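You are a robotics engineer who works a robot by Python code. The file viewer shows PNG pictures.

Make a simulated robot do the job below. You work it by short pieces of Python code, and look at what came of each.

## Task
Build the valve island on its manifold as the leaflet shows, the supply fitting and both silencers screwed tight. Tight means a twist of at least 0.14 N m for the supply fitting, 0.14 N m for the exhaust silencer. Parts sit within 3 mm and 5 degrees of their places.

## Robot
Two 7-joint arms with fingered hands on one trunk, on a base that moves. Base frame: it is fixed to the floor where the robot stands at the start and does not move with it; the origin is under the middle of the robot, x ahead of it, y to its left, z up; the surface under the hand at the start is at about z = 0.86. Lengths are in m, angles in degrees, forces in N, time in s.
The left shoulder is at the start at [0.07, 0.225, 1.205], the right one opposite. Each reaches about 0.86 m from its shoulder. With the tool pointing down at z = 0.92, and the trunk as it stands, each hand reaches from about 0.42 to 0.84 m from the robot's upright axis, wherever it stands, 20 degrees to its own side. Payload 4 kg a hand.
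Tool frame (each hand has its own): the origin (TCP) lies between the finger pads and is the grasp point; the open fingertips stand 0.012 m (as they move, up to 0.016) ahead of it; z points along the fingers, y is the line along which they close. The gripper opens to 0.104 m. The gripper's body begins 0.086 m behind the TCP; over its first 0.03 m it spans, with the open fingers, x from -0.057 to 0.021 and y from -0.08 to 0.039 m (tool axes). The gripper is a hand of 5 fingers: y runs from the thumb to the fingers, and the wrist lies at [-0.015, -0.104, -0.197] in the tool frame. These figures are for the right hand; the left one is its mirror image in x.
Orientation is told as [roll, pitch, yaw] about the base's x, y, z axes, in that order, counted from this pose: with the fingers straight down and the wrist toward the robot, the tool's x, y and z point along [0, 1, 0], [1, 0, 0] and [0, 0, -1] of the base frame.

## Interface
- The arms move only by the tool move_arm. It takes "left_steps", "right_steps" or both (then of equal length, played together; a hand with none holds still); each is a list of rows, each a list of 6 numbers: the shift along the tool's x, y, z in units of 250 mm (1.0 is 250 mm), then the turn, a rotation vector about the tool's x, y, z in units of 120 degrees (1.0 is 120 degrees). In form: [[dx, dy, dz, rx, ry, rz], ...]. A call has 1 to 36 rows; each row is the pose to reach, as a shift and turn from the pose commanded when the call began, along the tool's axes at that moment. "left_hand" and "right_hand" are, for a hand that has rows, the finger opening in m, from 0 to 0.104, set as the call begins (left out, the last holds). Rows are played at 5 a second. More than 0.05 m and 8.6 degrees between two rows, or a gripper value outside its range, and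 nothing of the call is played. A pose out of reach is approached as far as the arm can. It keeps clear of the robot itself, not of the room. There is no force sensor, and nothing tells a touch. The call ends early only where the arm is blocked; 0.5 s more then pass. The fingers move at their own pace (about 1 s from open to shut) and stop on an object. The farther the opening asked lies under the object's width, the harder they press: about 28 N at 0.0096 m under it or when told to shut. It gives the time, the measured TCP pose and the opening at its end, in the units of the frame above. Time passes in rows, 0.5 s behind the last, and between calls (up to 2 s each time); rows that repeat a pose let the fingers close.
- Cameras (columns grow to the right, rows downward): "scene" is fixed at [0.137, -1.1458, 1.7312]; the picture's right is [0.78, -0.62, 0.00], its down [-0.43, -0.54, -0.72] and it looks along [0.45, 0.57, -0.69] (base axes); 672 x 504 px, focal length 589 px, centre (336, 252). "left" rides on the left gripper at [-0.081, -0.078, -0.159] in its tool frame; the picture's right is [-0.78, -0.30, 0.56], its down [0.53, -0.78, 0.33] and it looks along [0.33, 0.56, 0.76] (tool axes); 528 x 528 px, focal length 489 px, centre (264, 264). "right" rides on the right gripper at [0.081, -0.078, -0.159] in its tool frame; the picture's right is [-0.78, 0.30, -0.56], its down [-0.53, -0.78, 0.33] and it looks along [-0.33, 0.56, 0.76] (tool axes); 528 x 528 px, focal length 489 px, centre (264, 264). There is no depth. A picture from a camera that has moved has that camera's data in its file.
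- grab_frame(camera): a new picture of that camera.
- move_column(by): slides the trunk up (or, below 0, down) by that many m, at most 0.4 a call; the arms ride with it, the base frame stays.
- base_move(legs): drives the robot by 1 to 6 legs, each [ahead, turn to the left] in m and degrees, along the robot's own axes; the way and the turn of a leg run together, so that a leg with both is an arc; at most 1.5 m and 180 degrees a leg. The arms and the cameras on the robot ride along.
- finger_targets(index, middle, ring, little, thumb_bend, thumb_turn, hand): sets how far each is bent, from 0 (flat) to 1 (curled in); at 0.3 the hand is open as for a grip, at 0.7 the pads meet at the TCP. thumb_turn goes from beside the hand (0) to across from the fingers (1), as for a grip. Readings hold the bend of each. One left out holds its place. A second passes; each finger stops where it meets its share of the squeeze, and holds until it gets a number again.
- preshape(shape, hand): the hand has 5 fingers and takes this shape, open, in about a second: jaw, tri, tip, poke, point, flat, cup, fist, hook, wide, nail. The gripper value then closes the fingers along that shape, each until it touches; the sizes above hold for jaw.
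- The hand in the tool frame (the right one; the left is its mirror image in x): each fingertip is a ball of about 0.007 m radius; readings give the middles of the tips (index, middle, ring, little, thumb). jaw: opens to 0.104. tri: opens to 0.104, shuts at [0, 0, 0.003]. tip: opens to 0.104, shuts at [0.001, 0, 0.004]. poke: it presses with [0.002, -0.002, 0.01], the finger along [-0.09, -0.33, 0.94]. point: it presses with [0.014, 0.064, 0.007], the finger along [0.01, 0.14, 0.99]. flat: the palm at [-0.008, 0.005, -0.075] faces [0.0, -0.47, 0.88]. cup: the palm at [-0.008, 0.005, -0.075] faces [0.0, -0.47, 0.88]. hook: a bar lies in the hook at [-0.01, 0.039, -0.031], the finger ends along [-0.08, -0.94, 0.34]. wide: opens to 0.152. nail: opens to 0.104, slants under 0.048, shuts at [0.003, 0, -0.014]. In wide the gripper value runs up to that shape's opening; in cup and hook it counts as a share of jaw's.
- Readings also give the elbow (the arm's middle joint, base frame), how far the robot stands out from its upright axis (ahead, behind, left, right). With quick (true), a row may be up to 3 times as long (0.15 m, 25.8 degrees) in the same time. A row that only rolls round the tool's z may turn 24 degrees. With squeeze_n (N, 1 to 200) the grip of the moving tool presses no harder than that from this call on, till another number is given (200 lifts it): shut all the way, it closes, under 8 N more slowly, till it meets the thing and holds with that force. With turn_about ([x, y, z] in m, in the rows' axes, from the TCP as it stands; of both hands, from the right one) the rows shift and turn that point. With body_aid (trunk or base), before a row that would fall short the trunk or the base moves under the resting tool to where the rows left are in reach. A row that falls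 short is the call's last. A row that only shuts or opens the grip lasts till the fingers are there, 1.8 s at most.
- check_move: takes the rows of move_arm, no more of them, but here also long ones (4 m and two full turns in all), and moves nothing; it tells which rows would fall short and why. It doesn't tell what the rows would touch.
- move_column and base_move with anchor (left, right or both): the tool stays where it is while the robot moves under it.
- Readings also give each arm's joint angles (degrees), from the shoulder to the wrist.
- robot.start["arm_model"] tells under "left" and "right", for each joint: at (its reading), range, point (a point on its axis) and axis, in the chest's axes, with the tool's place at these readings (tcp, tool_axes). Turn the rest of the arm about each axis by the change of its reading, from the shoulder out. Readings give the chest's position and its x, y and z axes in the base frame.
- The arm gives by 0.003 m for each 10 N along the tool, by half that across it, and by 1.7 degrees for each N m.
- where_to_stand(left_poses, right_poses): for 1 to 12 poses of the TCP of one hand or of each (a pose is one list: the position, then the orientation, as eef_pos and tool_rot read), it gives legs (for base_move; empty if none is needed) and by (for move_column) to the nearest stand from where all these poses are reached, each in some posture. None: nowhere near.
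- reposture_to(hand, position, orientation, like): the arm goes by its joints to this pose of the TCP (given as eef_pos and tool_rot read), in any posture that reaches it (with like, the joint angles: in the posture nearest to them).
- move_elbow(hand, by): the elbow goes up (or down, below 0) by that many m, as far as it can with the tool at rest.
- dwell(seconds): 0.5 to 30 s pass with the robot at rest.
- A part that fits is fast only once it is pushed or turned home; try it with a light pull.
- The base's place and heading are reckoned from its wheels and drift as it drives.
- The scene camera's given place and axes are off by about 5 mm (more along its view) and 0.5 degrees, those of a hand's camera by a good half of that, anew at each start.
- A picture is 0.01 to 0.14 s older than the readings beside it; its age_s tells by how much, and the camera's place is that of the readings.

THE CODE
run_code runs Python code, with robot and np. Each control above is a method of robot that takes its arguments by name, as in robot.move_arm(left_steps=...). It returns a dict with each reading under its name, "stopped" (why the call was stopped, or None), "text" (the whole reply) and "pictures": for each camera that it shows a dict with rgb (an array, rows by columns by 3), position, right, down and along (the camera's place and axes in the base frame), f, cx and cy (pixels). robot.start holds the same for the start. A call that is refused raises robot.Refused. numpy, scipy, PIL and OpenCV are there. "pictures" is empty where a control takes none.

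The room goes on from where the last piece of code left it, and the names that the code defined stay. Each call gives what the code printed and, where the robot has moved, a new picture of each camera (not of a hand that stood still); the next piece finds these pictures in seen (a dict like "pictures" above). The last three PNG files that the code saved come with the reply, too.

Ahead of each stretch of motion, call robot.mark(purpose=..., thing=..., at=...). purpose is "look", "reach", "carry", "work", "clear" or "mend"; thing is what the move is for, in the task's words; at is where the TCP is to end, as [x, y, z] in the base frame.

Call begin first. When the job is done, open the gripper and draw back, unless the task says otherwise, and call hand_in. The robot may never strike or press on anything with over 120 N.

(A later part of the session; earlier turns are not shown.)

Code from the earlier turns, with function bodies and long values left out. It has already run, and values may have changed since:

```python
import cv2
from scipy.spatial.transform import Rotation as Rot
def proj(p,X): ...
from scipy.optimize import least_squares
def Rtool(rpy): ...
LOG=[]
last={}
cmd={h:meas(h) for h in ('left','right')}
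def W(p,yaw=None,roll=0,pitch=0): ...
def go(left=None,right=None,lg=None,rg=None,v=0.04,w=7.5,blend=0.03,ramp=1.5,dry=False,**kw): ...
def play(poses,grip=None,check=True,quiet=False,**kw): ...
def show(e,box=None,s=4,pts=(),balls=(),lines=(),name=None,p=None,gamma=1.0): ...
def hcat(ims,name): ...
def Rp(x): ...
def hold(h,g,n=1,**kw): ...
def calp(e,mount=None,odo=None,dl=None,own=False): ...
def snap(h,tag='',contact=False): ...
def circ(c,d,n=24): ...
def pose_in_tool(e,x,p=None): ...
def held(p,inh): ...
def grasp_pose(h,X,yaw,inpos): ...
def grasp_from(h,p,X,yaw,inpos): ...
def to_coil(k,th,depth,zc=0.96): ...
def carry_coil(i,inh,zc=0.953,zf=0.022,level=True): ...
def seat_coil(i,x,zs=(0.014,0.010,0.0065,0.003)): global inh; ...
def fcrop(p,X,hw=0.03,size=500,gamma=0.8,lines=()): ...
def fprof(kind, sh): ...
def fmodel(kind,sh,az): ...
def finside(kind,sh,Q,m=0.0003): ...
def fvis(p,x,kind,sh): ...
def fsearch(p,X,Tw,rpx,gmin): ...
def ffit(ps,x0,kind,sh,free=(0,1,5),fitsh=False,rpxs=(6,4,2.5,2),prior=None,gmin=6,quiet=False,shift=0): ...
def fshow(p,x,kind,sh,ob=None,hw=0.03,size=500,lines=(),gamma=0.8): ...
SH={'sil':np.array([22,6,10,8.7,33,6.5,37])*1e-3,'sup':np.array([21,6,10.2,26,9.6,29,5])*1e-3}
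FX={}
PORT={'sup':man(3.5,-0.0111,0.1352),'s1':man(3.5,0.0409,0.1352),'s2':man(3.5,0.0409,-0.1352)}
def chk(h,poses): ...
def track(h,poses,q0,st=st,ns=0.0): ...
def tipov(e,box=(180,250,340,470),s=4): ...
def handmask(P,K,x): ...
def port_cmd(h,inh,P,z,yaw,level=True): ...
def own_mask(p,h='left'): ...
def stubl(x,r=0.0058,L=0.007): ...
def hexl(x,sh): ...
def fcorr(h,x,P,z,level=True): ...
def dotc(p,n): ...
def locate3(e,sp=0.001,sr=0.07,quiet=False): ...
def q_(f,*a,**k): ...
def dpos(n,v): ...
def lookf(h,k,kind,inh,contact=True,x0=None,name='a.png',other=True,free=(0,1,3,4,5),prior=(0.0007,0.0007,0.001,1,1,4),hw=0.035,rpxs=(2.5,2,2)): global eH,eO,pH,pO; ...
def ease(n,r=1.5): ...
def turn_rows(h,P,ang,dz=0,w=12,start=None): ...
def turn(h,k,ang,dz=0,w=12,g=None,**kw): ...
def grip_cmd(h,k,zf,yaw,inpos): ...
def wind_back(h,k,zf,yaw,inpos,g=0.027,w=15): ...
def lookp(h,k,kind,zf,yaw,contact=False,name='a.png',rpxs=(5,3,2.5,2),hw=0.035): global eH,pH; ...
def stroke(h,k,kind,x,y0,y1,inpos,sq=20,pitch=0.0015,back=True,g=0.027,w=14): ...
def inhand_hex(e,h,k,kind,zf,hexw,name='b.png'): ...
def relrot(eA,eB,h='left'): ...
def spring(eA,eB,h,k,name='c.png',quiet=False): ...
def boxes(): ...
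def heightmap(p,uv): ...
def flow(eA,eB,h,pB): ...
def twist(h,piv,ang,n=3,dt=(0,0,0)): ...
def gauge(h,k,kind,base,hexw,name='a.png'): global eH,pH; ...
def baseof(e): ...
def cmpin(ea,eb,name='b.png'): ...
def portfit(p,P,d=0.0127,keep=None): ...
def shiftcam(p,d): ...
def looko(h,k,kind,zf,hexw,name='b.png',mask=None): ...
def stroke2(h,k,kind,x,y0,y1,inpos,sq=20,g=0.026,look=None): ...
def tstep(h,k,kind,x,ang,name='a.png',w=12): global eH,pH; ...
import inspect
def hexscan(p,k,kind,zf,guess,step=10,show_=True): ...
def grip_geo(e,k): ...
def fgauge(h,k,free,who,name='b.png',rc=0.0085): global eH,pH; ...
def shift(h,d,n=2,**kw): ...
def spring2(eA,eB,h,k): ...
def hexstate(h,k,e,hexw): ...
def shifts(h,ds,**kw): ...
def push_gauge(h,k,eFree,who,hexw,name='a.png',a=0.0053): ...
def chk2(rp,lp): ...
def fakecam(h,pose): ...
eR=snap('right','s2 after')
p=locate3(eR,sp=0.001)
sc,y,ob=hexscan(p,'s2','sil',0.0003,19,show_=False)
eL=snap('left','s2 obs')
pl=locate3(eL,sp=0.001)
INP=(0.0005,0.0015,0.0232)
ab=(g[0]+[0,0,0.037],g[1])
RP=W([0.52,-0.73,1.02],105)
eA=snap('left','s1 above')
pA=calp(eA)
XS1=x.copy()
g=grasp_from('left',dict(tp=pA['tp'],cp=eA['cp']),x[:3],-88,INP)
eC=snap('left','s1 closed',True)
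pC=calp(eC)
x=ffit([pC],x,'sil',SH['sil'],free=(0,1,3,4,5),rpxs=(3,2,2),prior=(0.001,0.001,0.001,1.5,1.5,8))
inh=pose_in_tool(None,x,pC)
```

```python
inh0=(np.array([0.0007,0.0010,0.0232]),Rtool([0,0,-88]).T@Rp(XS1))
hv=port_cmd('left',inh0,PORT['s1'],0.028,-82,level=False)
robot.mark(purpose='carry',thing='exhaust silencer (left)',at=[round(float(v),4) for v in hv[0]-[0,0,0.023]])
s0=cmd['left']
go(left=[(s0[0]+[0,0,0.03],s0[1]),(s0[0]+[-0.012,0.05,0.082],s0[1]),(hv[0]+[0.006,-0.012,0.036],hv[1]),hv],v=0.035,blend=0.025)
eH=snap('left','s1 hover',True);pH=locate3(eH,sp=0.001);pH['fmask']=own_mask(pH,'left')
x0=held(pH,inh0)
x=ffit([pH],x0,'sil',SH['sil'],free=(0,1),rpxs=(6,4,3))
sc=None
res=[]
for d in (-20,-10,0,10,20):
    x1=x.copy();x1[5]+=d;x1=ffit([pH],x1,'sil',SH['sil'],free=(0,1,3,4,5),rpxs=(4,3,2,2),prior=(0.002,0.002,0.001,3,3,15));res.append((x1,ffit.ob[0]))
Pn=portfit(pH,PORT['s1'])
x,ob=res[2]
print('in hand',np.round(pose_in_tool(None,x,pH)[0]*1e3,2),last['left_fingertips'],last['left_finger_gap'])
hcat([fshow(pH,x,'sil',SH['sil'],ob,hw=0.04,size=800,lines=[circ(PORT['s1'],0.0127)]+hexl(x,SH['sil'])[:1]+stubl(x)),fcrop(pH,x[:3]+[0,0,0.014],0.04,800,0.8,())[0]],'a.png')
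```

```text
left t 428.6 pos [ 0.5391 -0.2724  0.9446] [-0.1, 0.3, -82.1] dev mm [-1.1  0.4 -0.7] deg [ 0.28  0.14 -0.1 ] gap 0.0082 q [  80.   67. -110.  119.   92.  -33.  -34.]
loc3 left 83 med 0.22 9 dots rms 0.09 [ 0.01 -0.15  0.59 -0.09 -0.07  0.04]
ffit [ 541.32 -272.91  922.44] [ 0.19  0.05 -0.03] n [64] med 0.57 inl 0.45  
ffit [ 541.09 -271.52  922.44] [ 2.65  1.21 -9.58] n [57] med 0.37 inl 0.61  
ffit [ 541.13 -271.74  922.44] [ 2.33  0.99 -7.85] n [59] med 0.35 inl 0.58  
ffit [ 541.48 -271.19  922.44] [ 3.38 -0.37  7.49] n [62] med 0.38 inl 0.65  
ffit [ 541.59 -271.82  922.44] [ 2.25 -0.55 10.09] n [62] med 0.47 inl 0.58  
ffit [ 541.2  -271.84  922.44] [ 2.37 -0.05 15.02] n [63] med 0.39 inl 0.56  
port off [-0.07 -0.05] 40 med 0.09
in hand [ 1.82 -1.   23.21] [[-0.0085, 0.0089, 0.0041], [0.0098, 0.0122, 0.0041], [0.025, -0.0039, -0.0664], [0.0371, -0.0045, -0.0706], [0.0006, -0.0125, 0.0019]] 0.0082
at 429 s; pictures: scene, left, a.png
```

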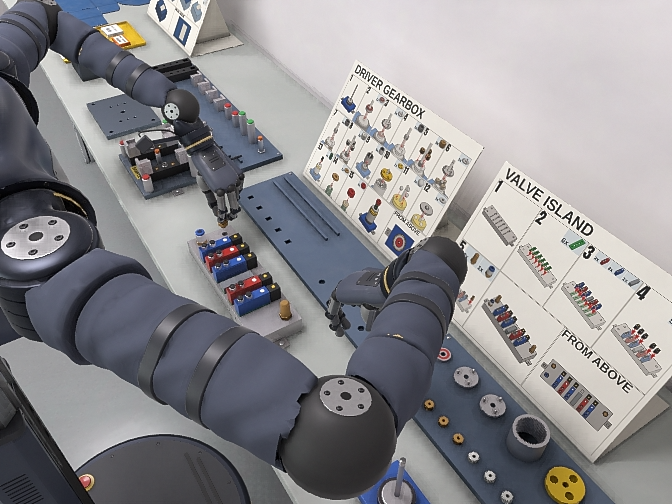

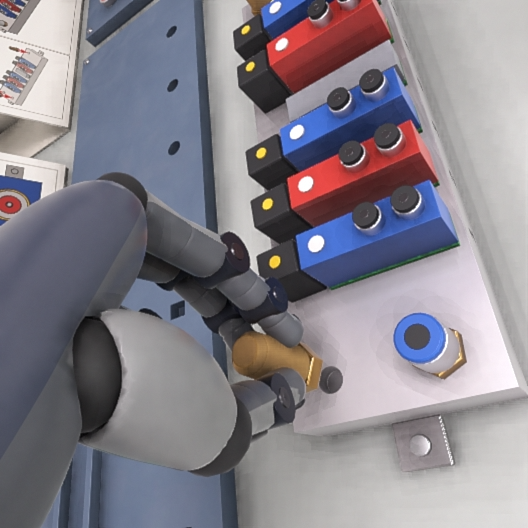

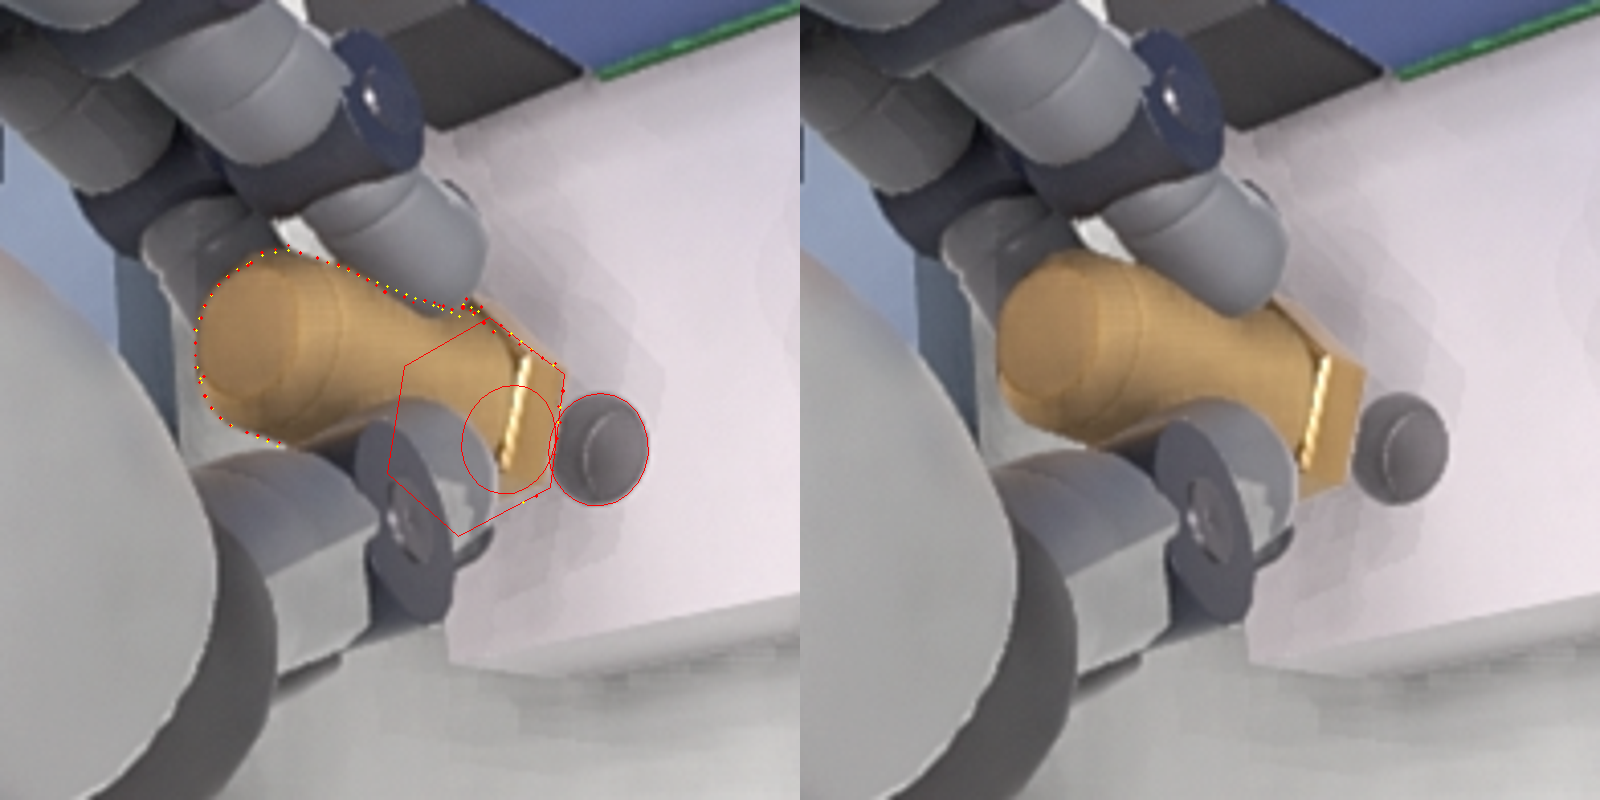

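```python
IDXP=np.array([[246,318],[262,332],[276,341],[289,349],[297,349],[303,344],[306,332],[290,305],[260,280]],np.float32)
def mask2(p,h='left',extra=IDXP):
    f0=own_mask(p,h)
    def f(P,K,x):
        u=proj(p,P@Rp(x).T+x[:3]);return f0(P,K,x)&np.array([cv2.pointPolygonTest(extra,(float(a),float(b)),True)<-2.0 for a,b in u])
    return f
pH['fmask']=mask2(pH)
res=[]
for d in (-5,3,10):
    x1=np.r_[0.5412,-0.2725,0.92244,1,0,d];x1=ffit([pH],x1,'sil',SH['sil'],free=(0,1,3,4,5),rpxs=(4,3,2,2),prior=(0.003,0.003,0.001,5,5,15));res.append((x1,ffit.ob[0]))
x,ob=res[1]
eO=snap('right','s1 hover');pO=locate3(eO,sp=0.001)
im=show(pH,(220,315,350,405),10,p=pH,gamma=0.8) 
im.save('b.png')
hcat([fshow(pH,x,'sil',SH['sil'],ob,hw=0.028,size=900,lines=hexl(x,SH['sil'])[:2]),fshow(pO,x,'sil',SH['sil'],None,hw=0.035,size=900,lines=hexl(x,SH['sil'])[:1]+stubl(x))],'a.png')
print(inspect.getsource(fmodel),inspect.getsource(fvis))
```

```text
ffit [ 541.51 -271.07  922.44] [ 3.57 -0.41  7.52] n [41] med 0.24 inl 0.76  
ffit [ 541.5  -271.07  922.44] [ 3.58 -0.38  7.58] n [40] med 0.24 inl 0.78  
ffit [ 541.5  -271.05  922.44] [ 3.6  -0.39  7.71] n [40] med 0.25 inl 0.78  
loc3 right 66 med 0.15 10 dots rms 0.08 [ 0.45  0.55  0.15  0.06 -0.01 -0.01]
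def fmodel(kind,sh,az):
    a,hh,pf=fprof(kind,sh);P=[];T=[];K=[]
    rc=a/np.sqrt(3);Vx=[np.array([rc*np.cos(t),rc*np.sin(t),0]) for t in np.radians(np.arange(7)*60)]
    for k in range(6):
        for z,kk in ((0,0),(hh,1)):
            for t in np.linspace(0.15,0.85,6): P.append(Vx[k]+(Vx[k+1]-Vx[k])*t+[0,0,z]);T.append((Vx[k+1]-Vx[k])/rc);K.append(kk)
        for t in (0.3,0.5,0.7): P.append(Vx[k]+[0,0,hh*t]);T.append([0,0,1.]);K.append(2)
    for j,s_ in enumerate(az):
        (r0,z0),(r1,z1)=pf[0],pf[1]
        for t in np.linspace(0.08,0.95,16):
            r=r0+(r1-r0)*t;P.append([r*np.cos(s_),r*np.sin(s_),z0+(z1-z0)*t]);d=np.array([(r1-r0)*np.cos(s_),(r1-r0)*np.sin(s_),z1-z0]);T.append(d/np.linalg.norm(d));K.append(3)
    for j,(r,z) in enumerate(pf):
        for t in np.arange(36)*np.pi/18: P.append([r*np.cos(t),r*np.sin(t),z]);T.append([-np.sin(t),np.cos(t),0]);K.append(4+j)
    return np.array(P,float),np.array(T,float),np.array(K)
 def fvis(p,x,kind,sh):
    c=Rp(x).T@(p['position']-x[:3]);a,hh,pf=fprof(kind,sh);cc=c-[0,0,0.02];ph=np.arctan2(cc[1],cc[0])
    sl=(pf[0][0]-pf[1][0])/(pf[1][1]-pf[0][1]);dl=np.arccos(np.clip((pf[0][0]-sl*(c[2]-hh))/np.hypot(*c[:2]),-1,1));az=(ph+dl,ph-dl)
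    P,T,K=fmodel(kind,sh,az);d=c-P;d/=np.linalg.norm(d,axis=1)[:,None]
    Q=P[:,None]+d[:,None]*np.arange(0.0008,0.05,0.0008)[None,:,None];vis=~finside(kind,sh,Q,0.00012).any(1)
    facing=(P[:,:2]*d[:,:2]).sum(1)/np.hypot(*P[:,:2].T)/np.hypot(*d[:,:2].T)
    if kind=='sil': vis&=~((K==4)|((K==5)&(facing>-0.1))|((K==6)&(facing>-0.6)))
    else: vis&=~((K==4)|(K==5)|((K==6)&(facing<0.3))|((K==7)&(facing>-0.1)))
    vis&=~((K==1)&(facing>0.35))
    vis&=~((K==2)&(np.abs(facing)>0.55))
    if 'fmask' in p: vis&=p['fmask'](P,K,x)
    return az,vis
at 429 s; pictures: b.png, a.png
```

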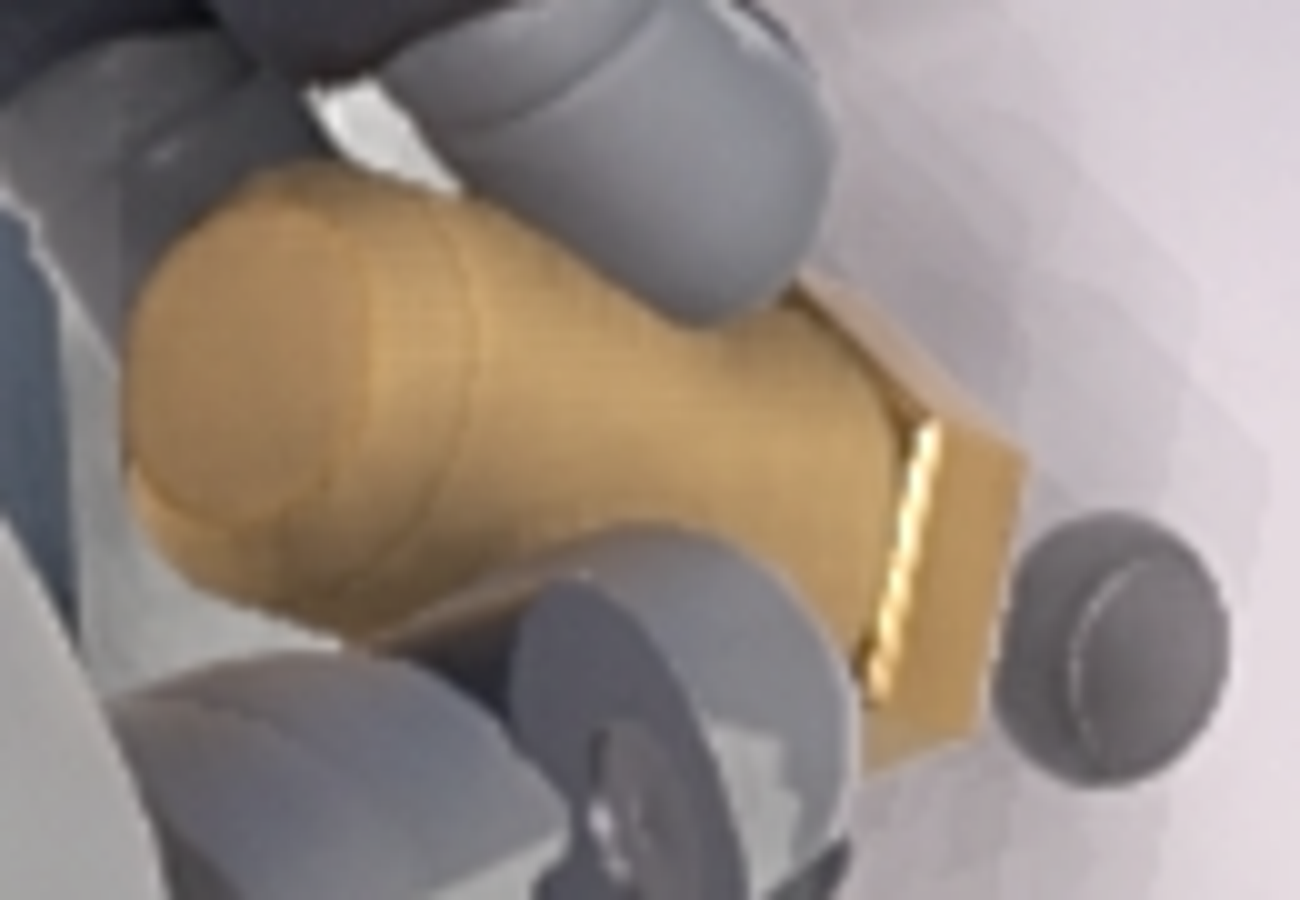

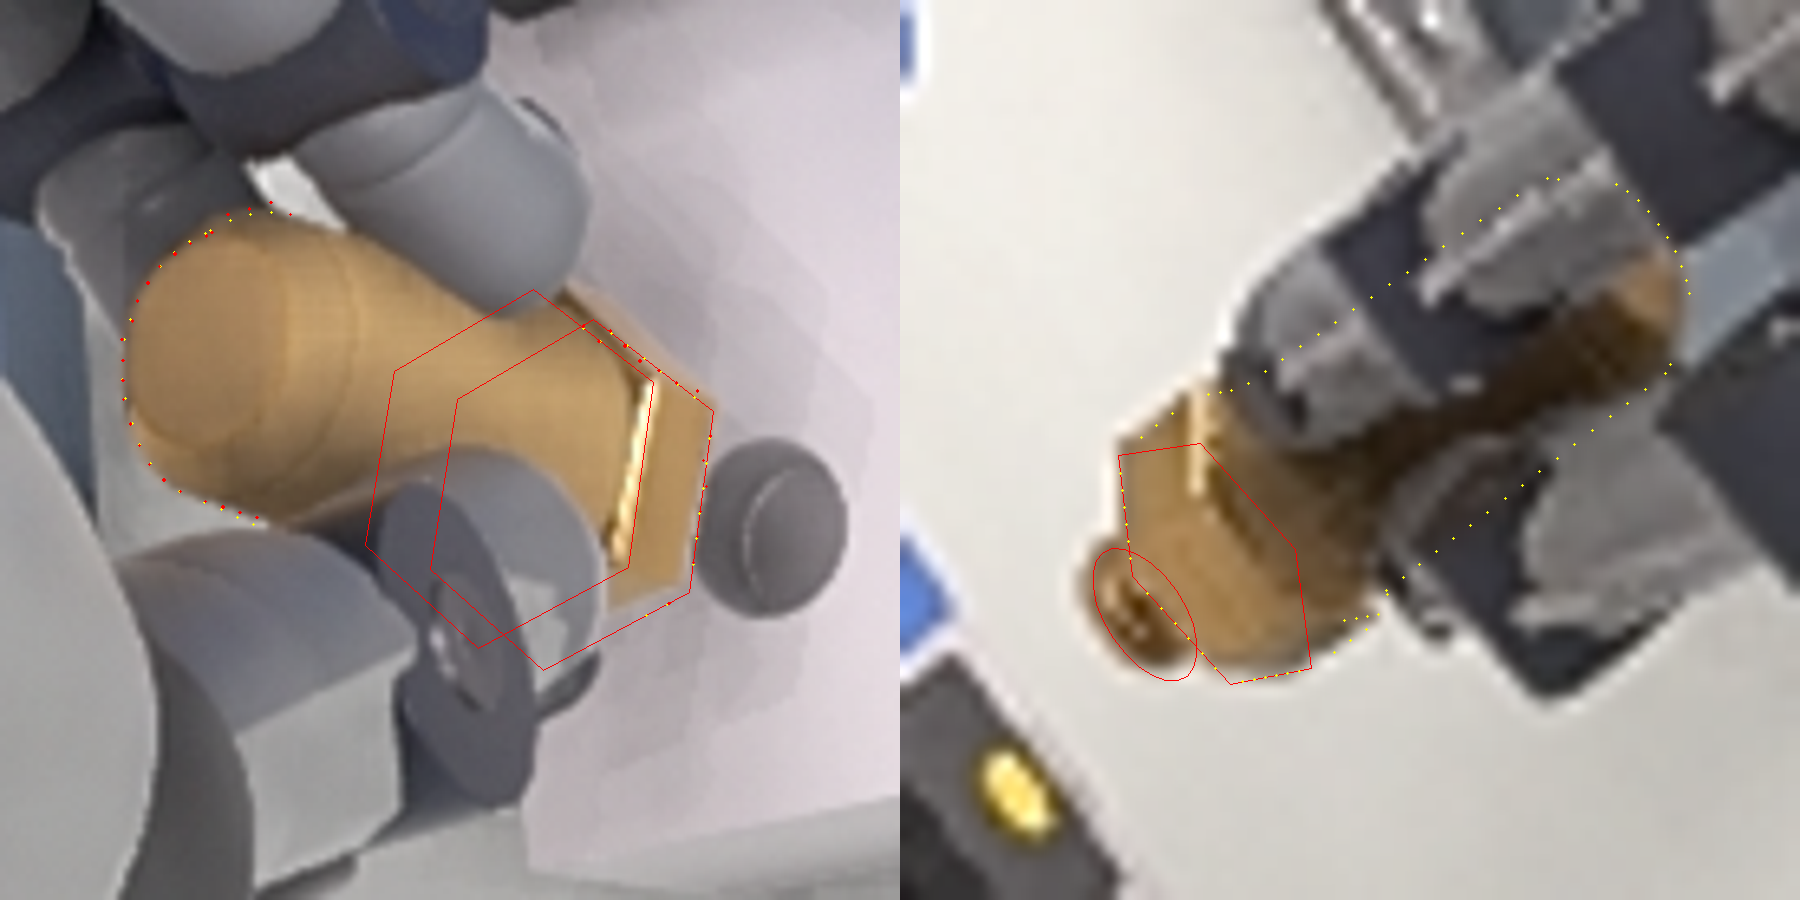

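```python
sh=SH['sil'];rc=sh[0]/np.sqrt(3)
UA=np.array([220+102.9,315+46.2]);UB=np.array([220+97.8,315+73.5])
def cor(x,k,z=0): t=np.radians(60*k);return Rp(x)@np.array([rc*np.cos(t),rc*np.sin(t),z])+x[:3]
kA=int(np.argmin([np.linalg.norm(proj(pH,cor(x,k))-UA) for k in range(6)]));kB=int(np.argmin([np.linalg.norm(proj(pH,cor(x,k))-UB) for k in range(6)]))
top=proj(pH,Rp(x)@[0,0,sh[6]]+x[:3]);print(kA,kB,(top-[220,315])*10)
for z0 in (0.9215,0.9225,0.9235):
    def rs(v):
        y=np.r_[v[:2]*1e-3,z0,v[2:]];return np.r_[proj(pH,cor(y,kA))-UA,proj(pH,cor(y,kB))-UB,proj(pH,Rp(y)@[0,0,sh[6]]+y[:3])-top-[0.1,0.1]]
    s_=least_squares(rs,np.r_[x[:2]*1e3,x[3:]]);y=np.r_[s_.x[:2]*1e-3,z0,s_.x[2:]];print(np.round(s_.x,2),np.round(s_.fun,2),np.round(pose_in_tool(None,y,pH)[0]*1e3,2))
    if z0==0.9225: y0=y.copy()
def mO(P,K,x): return (K<=2)&(P[:,2]<0.006)
pO['fmask']=mO
y=ffit([pH,pO],y0,'sil',sh,free=(0,1,2,3,4,5),rpxs=(1.3,1.2,1.2),prior=(0.002,0.002,0.002,3,3,8));ob=ffit.ob
hcat([fshow(pH,y,'sil',sh,ob[0],hw=0.028,size=900,lines=hexl(y,sh)[:2]),fshow(pO,y,'sil',sh,ob[1],hw=0.035,size=900,lines=hexl(y,sh)[:1]+stubl(y))],'a.png')
print('in hand',np.round(pose_in_tool(None,y,pH)[0]*1e3,2),'foot',np.round((y[:3]-PORT['s1'])*1e3,2),'true-cmd',np.round((pH['tp']-pH['cp'])*1e3,2))
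```

```text
3 2 [262.5114 366.6264]
[ 541.55 -272.56    1.92    0.73    2.82] [ 0.01 -0.08 -0.01  0.08  0.   -0.  ] [ 1.7   0.37 24.14]
[ 541.12 -272.27    1.68    0.41    2.8 ] [ 0.02 -0.15 -0.02  0.15  0.   -0.  ] [ 1.32  0.01 23.14]
[ 540.7  -271.98    1.43    0.09    2.78] [ 0.02 -0.23 -0.04  0.23  0.01 -0.01] [ 0.93 -0.34 22.14]
ffit [ 540.77 -272.54  922.45] [1.33 1.   4.09] n [40, 24] med 0.19 inl 0.81  
in hand [ 0.93  0.23 23.19] foot [ 0.21 -0.05 27.33] true-cmd [-0.33  0.3   0.38]
at 429 s; pictures: a.png
```

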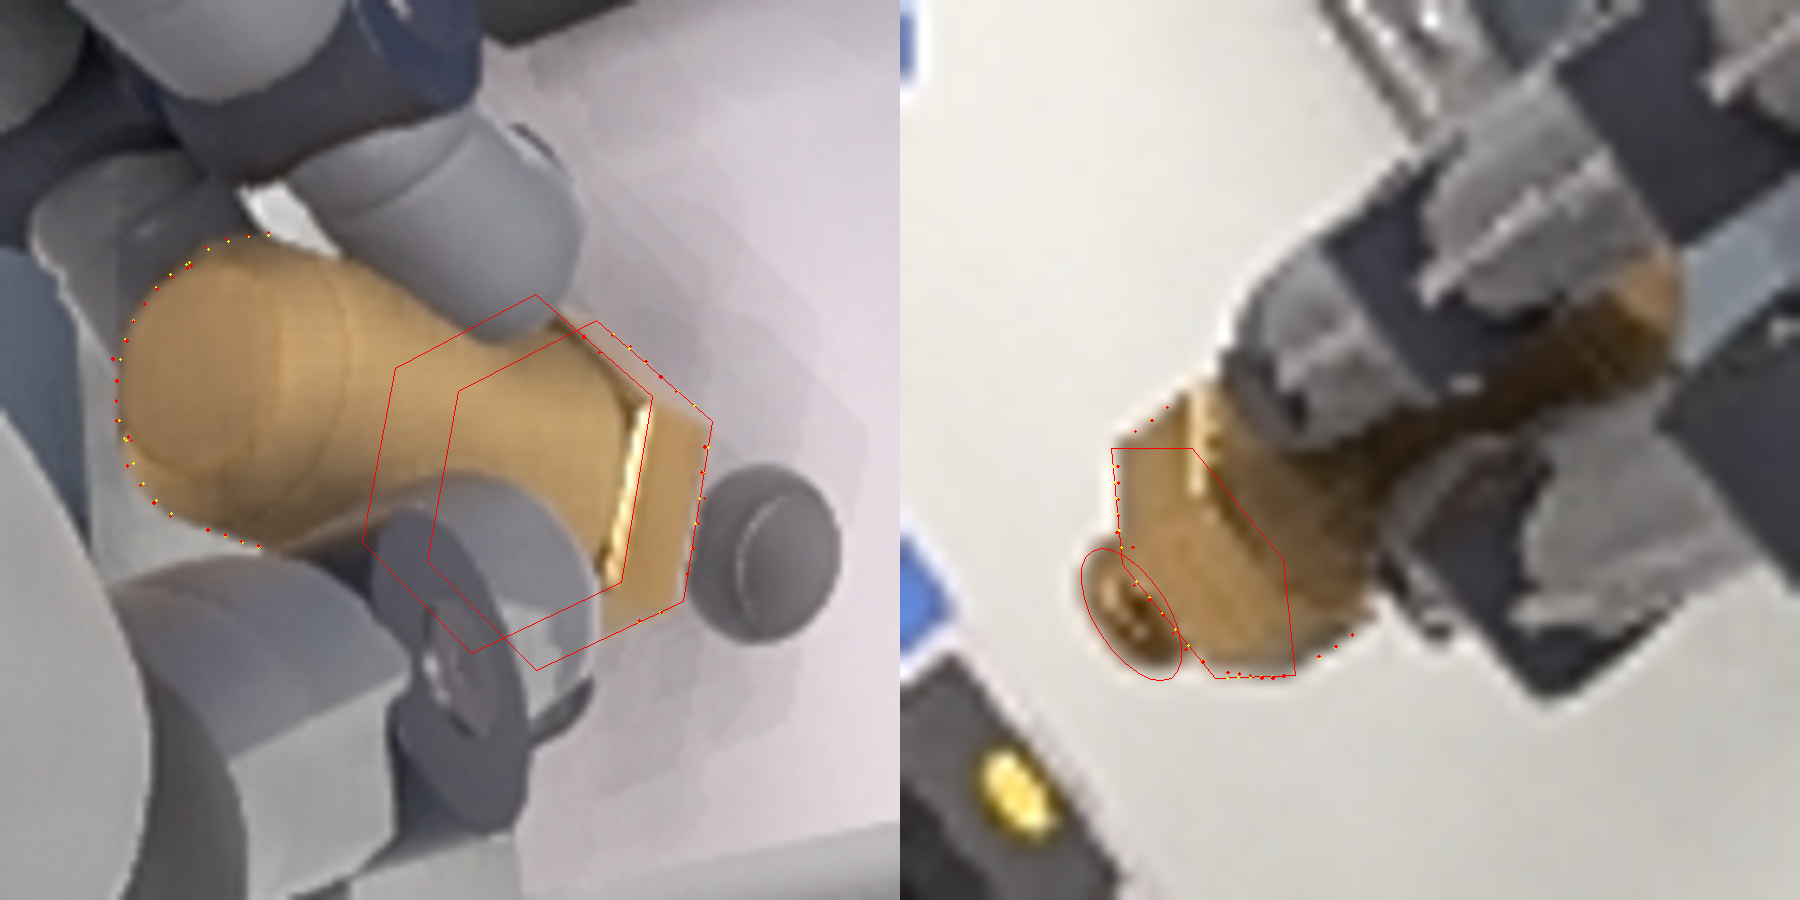

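```python
inh=pose_in_tool(None,y,pH)
def fcorr2(h,x,p,P,z,level=True,off=None):
    a=Rp(x)[:,2];Q=Rot.from_rotvec(np.cross(a,[0,0,1.])).as_matrix() if level else np.eye(3)
    off=p['tp']-p['cp'] if off is None else off
    return (P+[0,0,z]+Q@(p['tp']-x[:3])-off,Q@cmd[h][1])
t=fcorr2('left',y,pH,PORT['s1'],0.009,off=np.array([-0.0004,0.0005,0.0008]))
go(left=[t],v=0.008,blend=0.005)
def lookh(h,k,inh,x0=None,name='a.png',free=(0,1,3,4,5)):
    global eH,pH
    eH=snap(h,k+' port',True);pH=locate3(eH,sp=0.0015);pH['fmask']=mask2(pH)
    if x0 is None: x0=held(pH,inh)
    x=ffit([pH],x0,'sil',SH['sil'],free=free,rpxs=(1.5,1.3,1.3),prior=(0.0005,0.0005,0.001,0.7,0.7,4));ob=ffit.ob[0]
    print('foot',np.round((x[:3]-PORT[k])*1e3,2),np.round(x[3:],1),'by hand',np.round((x0[:3]-PORT[k])*1e3,2),np.round(x0[3:],1),'true-cmd',np.round((pH['tp']-pH['cp'])*1e3,2),'gap',last[h+'_finger_gap'])
    fshow(pH,x,'sil',SH['sil'],ob,hw=0.03,size=900,lines=[circ(PORT[k],0.0127)]+hexl(x,SH['sil'])[:1]).save(name);return x
x=lookh('left','s1',inh)
```

```text
left t 429.8 pos [ 0.5391 -0.2719  0.9275] [0.9, -1.5, -82.1] dev mm [-0.5  0.6  1. ] deg [-0.11 -0.01 -0.09] gap 0.0076 q [  77.   67. -111.  118.   92.  -29.  -38.]
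loc3 left 65 med 0.28 9 dots rms 0.08 [-0.   -0.5  -0.36 -0.04 -0.05  0.  ]
ffit [ 541.28 -271.76  903.26] [-0.48 -0.98  5.93] n [35] med 0.34 inl 0.74  
foot [0.72 0.72 8.14] [-0.5 -1.   5.9] by hand [0.35 0.23 8.14] [-0.3 -0.   4. ] true-cmd [-0.07  0.85 -0.06] gap 0.0076
at 430 s; pictures: scene, left, a.png
```

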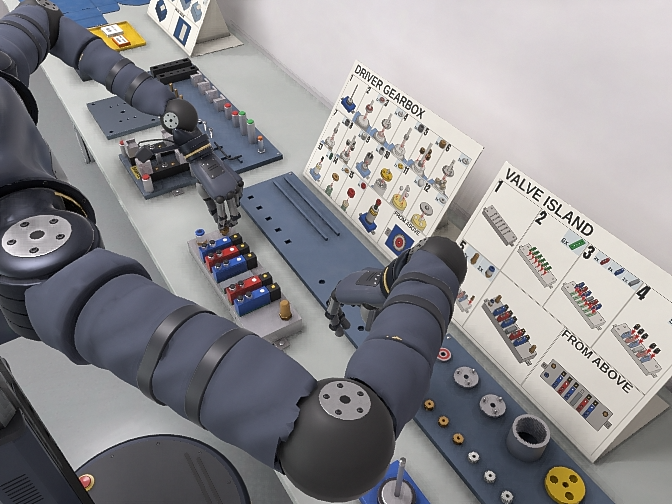

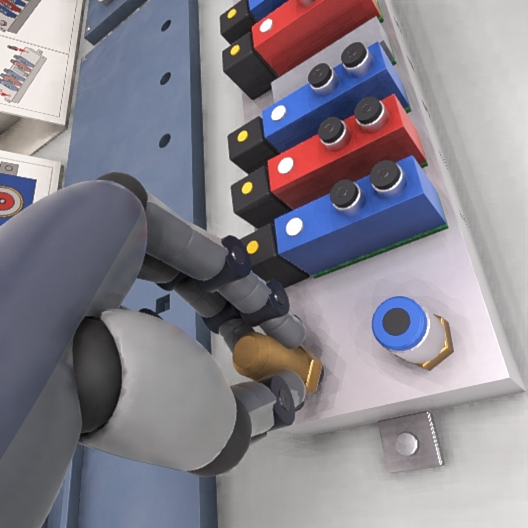

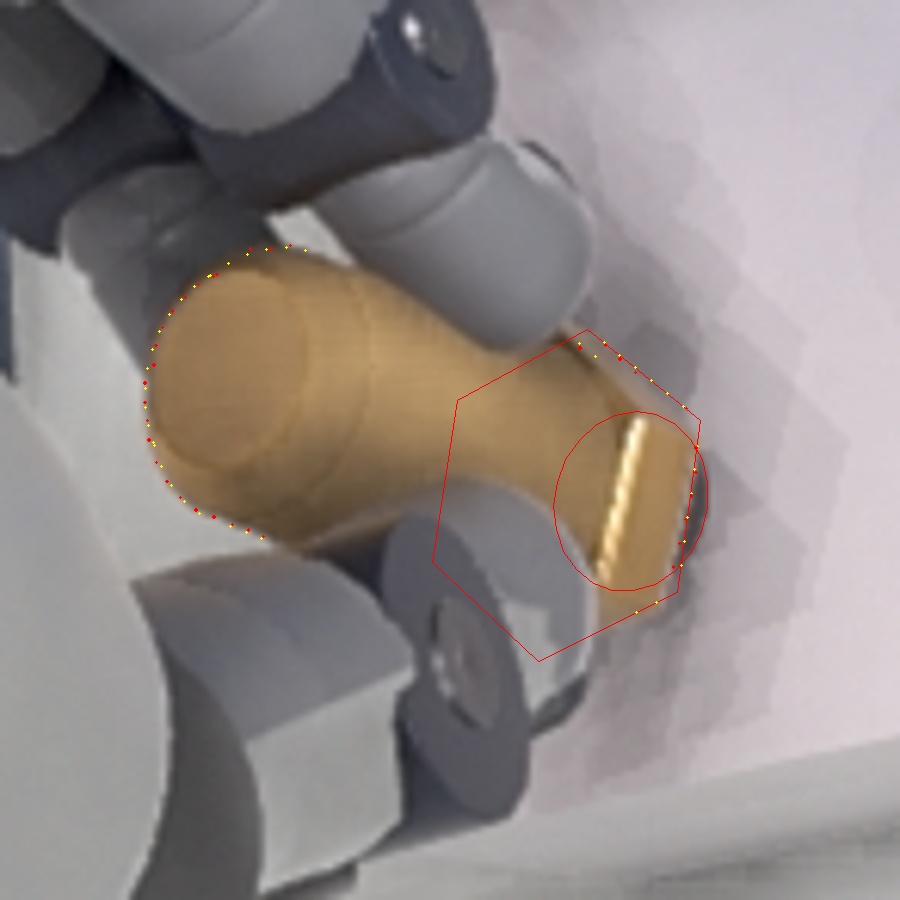

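```python
eP=[e for e in LOG if e['cam']=='left' and e['tag']=='s1 hover'][-1];pP=calp(eP,own=True)
hcat([show(pP,(255,335,345,405),10,p=pP,gamma=0.8),show(pH,(255,335,345,405),10,p=pH,gamma=0.8)],'a.png')
print(last['left_fingertips'],last['left_bend'])
eO=snap('right','s1 port');pO=locate3(eO,sp=0.001);pO['fmask']=None;del pO['fmask']
fshow(pO,x,'sil',sh,None,hw=0.035,size=800,lines=hexl(x,sh)[:1]).save('b.png')
```

```text
[[-0.0089, 0.008, 0.0039], [0.0098, 0.0122, 0.0041], [0.025, -0.0039, -0.0664], [0.0371, -0.0045, -0.0706], [0.0005, -0.0124, 0.0025]] [0.68, 0.67, 1.0, 1.0, 0.66, 1.0]
loc3 right 68 med 0.12 10 dots rms 0.07 [ 0.46  0.75  0.19  0.06 -0.   -0.03]
at 430 s; pictures: a.png, b.png
```

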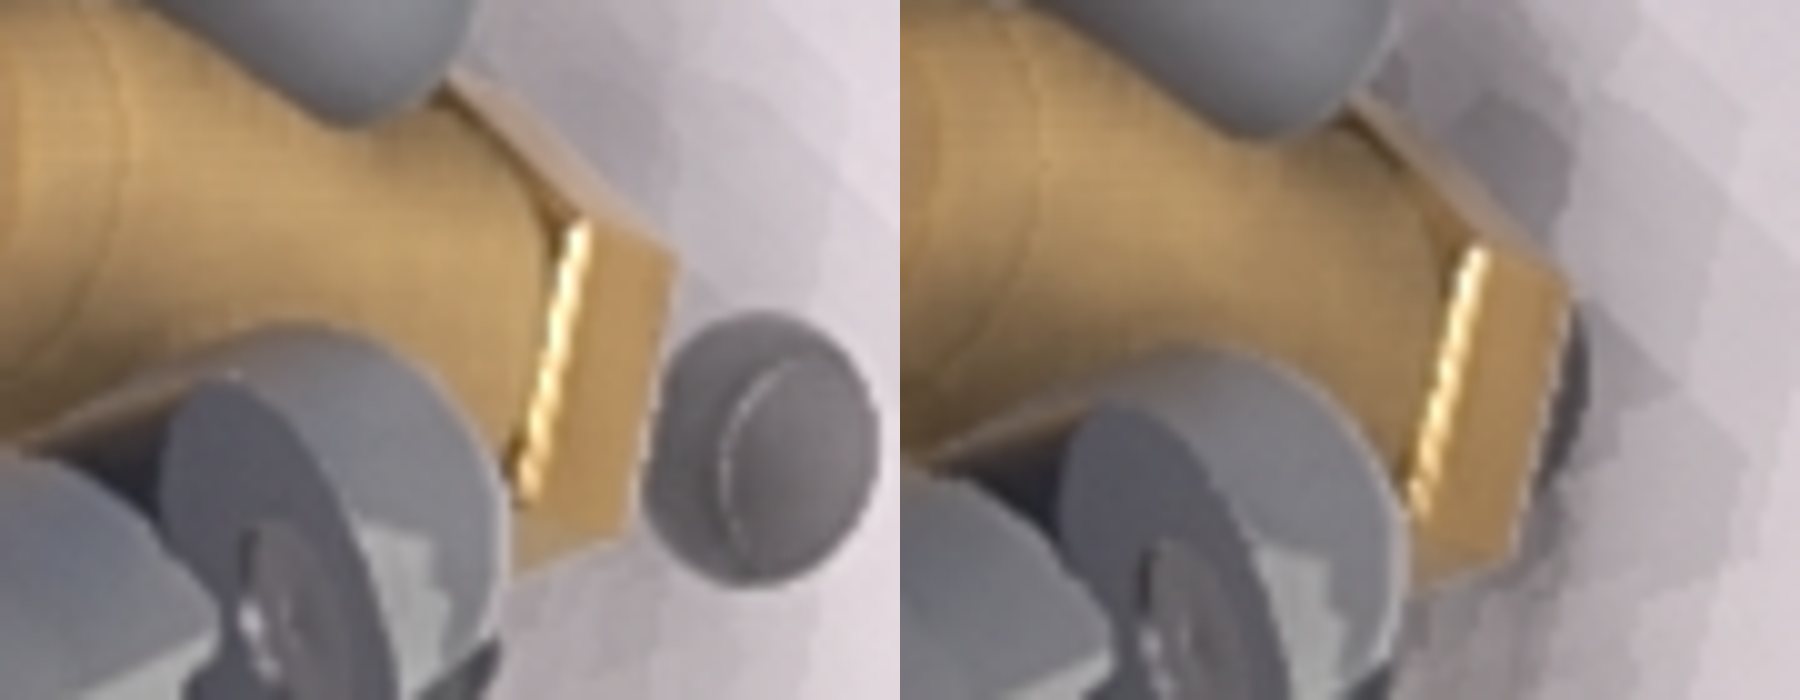

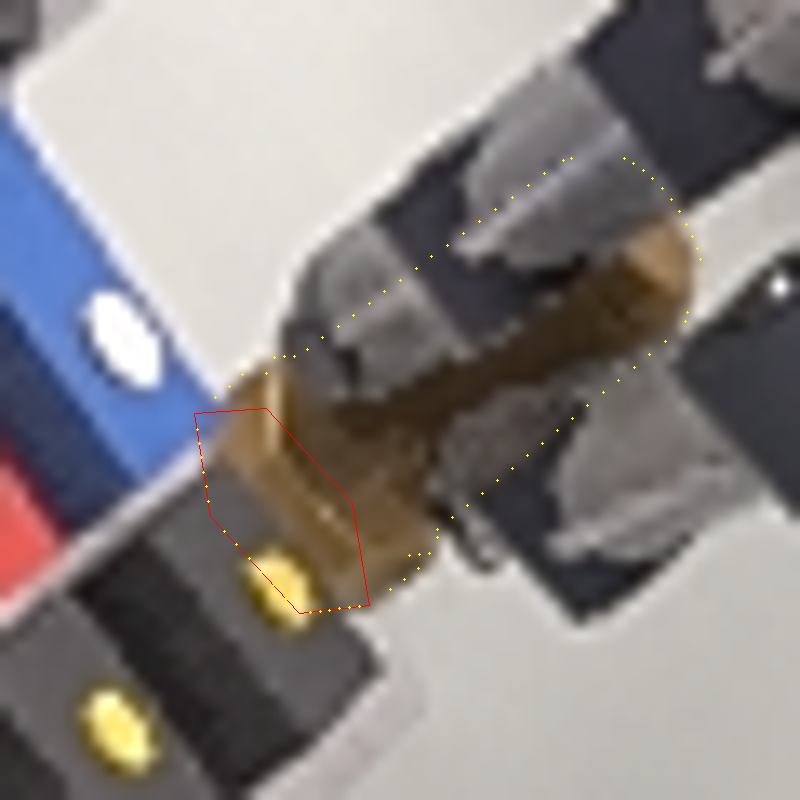

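```python
UA=np.array([321.6,363.5]);UB=np.array([316.0,391.2]);top=proj(pH,Rp(x)@[0,0,sh[6]]+x[:3])
for z0 in (0.9026,0.9033,0.904):
    def rs(v):
        y=np.r_[v[:2]*1e-3,z0,v[2:]];return np.r_[proj(pH,cor(y,kA))-UA,proj(pH,cor(y,kB))-UB,proj(pH,Rp(y)@[0,0,sh[6]]+y[:3])-top]
    s_=least_squares(rs,np.r_[x[:2]*1e3,x[3:]]);y=np.r_[s_.x[:2]*1e-3,z0,s_.x[2:]];print(np.round((y[:3]-PORT['s1'])*1e3,2),np.round(y[3:],1),np.round(s_.fun,2),np.round(pose_in_tool(None,y,pH)[0]*1e3,2),'stub',np.round((y[:3]-Rp(y)[:,2]*0.007-PORT['s1'])*1e3,2))
    if z0==0.9033: y0=y.copy()
hcat([fshow(pH,y0,'sil',sh,None,hw=0.028,size=900,lines=[circ(PORT['s1'],0.0127)]+hexl(y0,sh)[:2]+stubl(y0)),fshow(pO,y0,'sil',sh,None,hw=0.035,size=900,lines=hexl(y0,sh)[:2])],'a.png')
```

```text
[2.09 0.83 7.48] [ 0.2 -2.4  2.3] [-0.02  0.16  0.03 -0.16 -0.    0.  ] [ 2.72 -0.15 23.87] stub [2.38 0.87 0.49]
[1.77 1.06 8.18] [ 0.  -2.6  2.3] [-0.01  0.11  0.02 -0.11 -0.    0.  ] [ 2.44 -0.4  23.16] stub [2.08 1.08 1.19]
[1.44 1.29 8.88] [-0.1 -2.8  2.3] [-0.01  0.06  0.01 -0.06 -0.    0.  ] [ 2.17 -0.66 22.45] stub [1.78 1.28 1.89]
at 430 s; pictures: a.png
```

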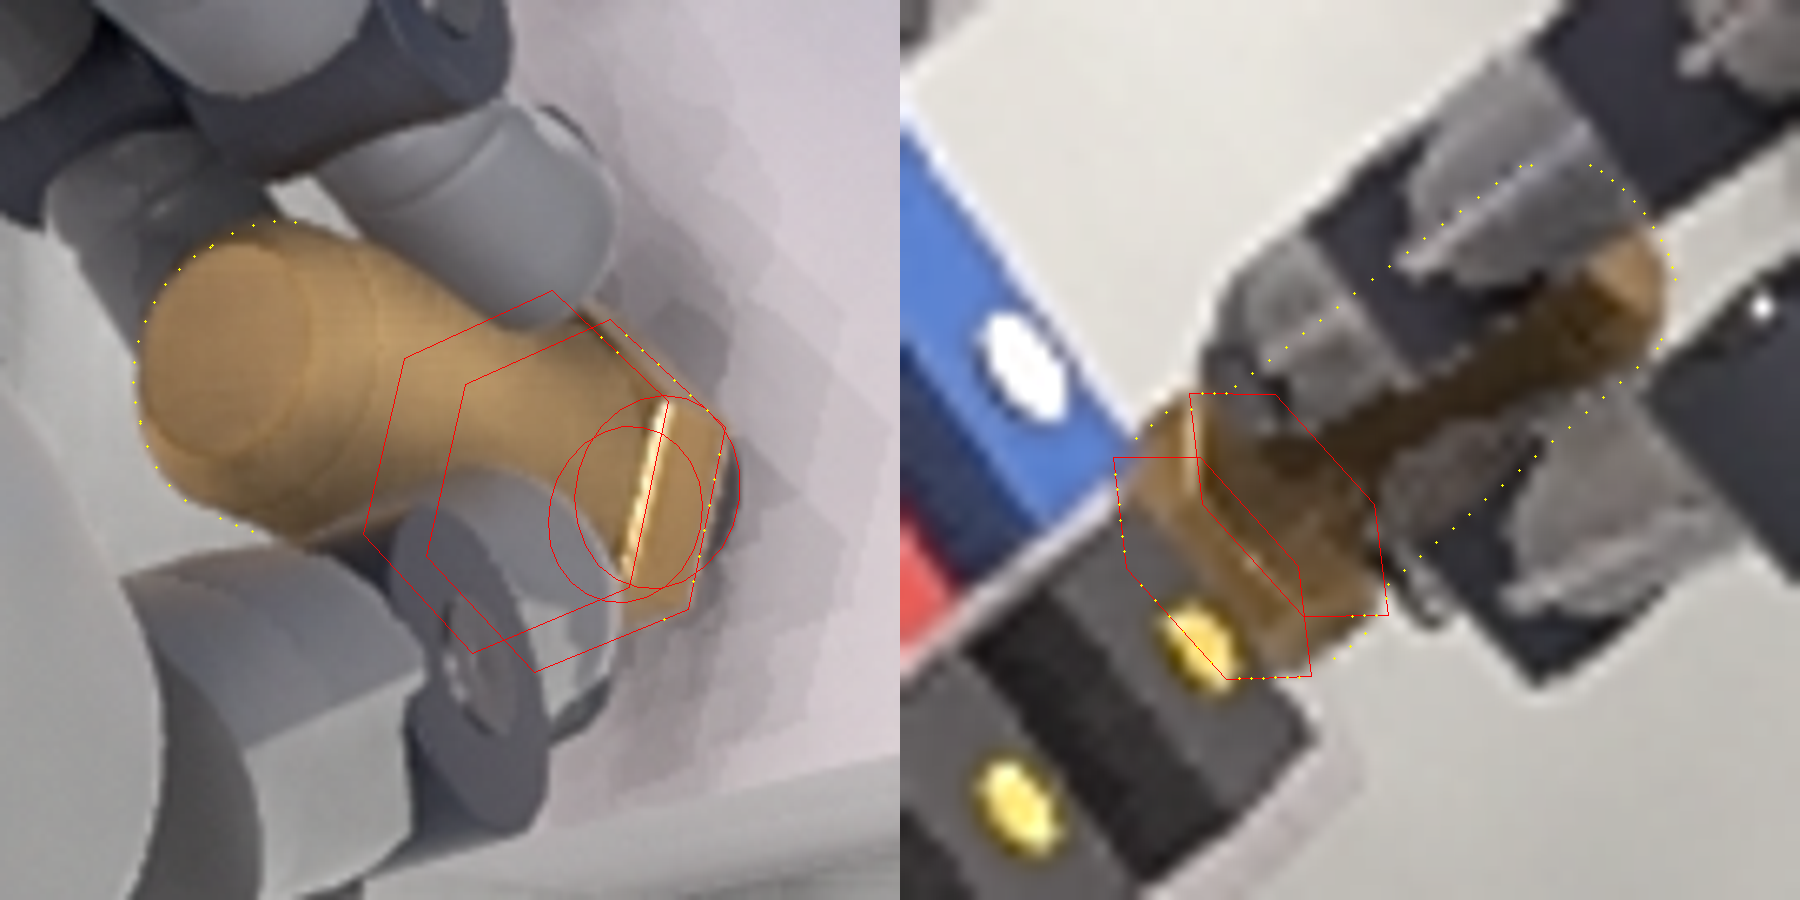

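```python
y1=y0.copy();y1[:2]-=[0.00045,0.00027];y1[3:5]+=[-0.35,0.6];y1[5]=3.5
def mO2(P,K,x):
    u=proj(pO,P@Rp(x).T+x[:3]);c=proj(pO,x[:3]);W_=P@Rp(x).T
    return ((K==2)&(P[:,2]>0.003))|((K>=5)&(W_[:,0]>0.002))
pO['fmask']=mO2
y=ffit([pH,pO],y1,'sil',sh,free=(0,1,2,3,4,5),rpxs=(1.0,1.0),prior=(0.0005,0.0005,0.0005,0.8,0.8,2));ob=ffit.ob
print('foot',np.round((y[:3]-PORT['s1'])*1e3,2),np.round(y[3:],1),'start',np.round((y1[:3]-PORT['s1'])*1e3,2))
hcat([fshow(pH,y,'sil',sh,ob[0],hw=0.028,size=900,lines=hexl(y,sh)[:1]),fshow(pO,y,'sil',sh,ob[1],hw=0.035,size=900,lines=hexl(y,sh)[:2])],'b.png')
ym=(y+y1)/2
if np.linalg.norm(y[:2]-y1[:2])<0.0007:
    Pa=PORT['s1']+[-0.0002,-0.0001,0]
    t1=fcorr2('left',ym,pH,Pa,0.0080);t2=fcorr2('left',ym,pH,Pa,0.0060);t3=fcorr2('left',ym,pH,Pa,0.0046)
    play({'left':[t1,t1,t2,t3]})
    eH=snap('left','s1 port',True);pH=locate3(eH,sp=0.0015);pH['fmask']=mask2(pH)
    print('true-cmd',np.round((pH['tp']-pH['cp'])*1e3,2),last['left_fingertips'])
    x0=np.r_[PORT['s1']+[0,0,0.0054],0,0,3]
    hcat([fshow(pH,x0,'sil',sh,None,hw=0.028,size=900,lines=[circ(PORT['s1'],0.0127)]+hexl(x0,sh)[:1]),show(pH,(255,320,345,410),10,p=pH,gamma=0.8)],'a.png')
```

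```text
ffit [ 541.74 -271.72  903.  ] [-0.25 -1.57  3.  ] n [37, 10] med 0.23 inl 0.83  
foot [1.17 0.77 7.89] [-0.2 -1.6  3. ] start [1.32 0.79 8.18]
left t 431.1 pos [ 0.5387 -0.2723  0.922 ] [-1.0, -1.1, -82.0] dev mm [-0.2  1.1 -1.1] deg [-0.16  0.14 -0.03] gap 0.0076 q [  77.   66. -111.  116.   95.  -30.  -38.]
loc3 left 61 med 0.26 8 dots rms 0.09 [-0.13 -0.99  0.76  0.   -0.07 -0.02]
true-cmd [-0.02  0.45  0.56] [[-0.0087, 0.0072, 0.0039], [0.0098, 0.0122, 0.0041], [0.025, -0.0039, -0.0664], [0.0371, -0.0045, -0.0706], [0.0005, -0.0124, 0.0025]]
at 431 s; pictures: scene, b.png, a.png
```

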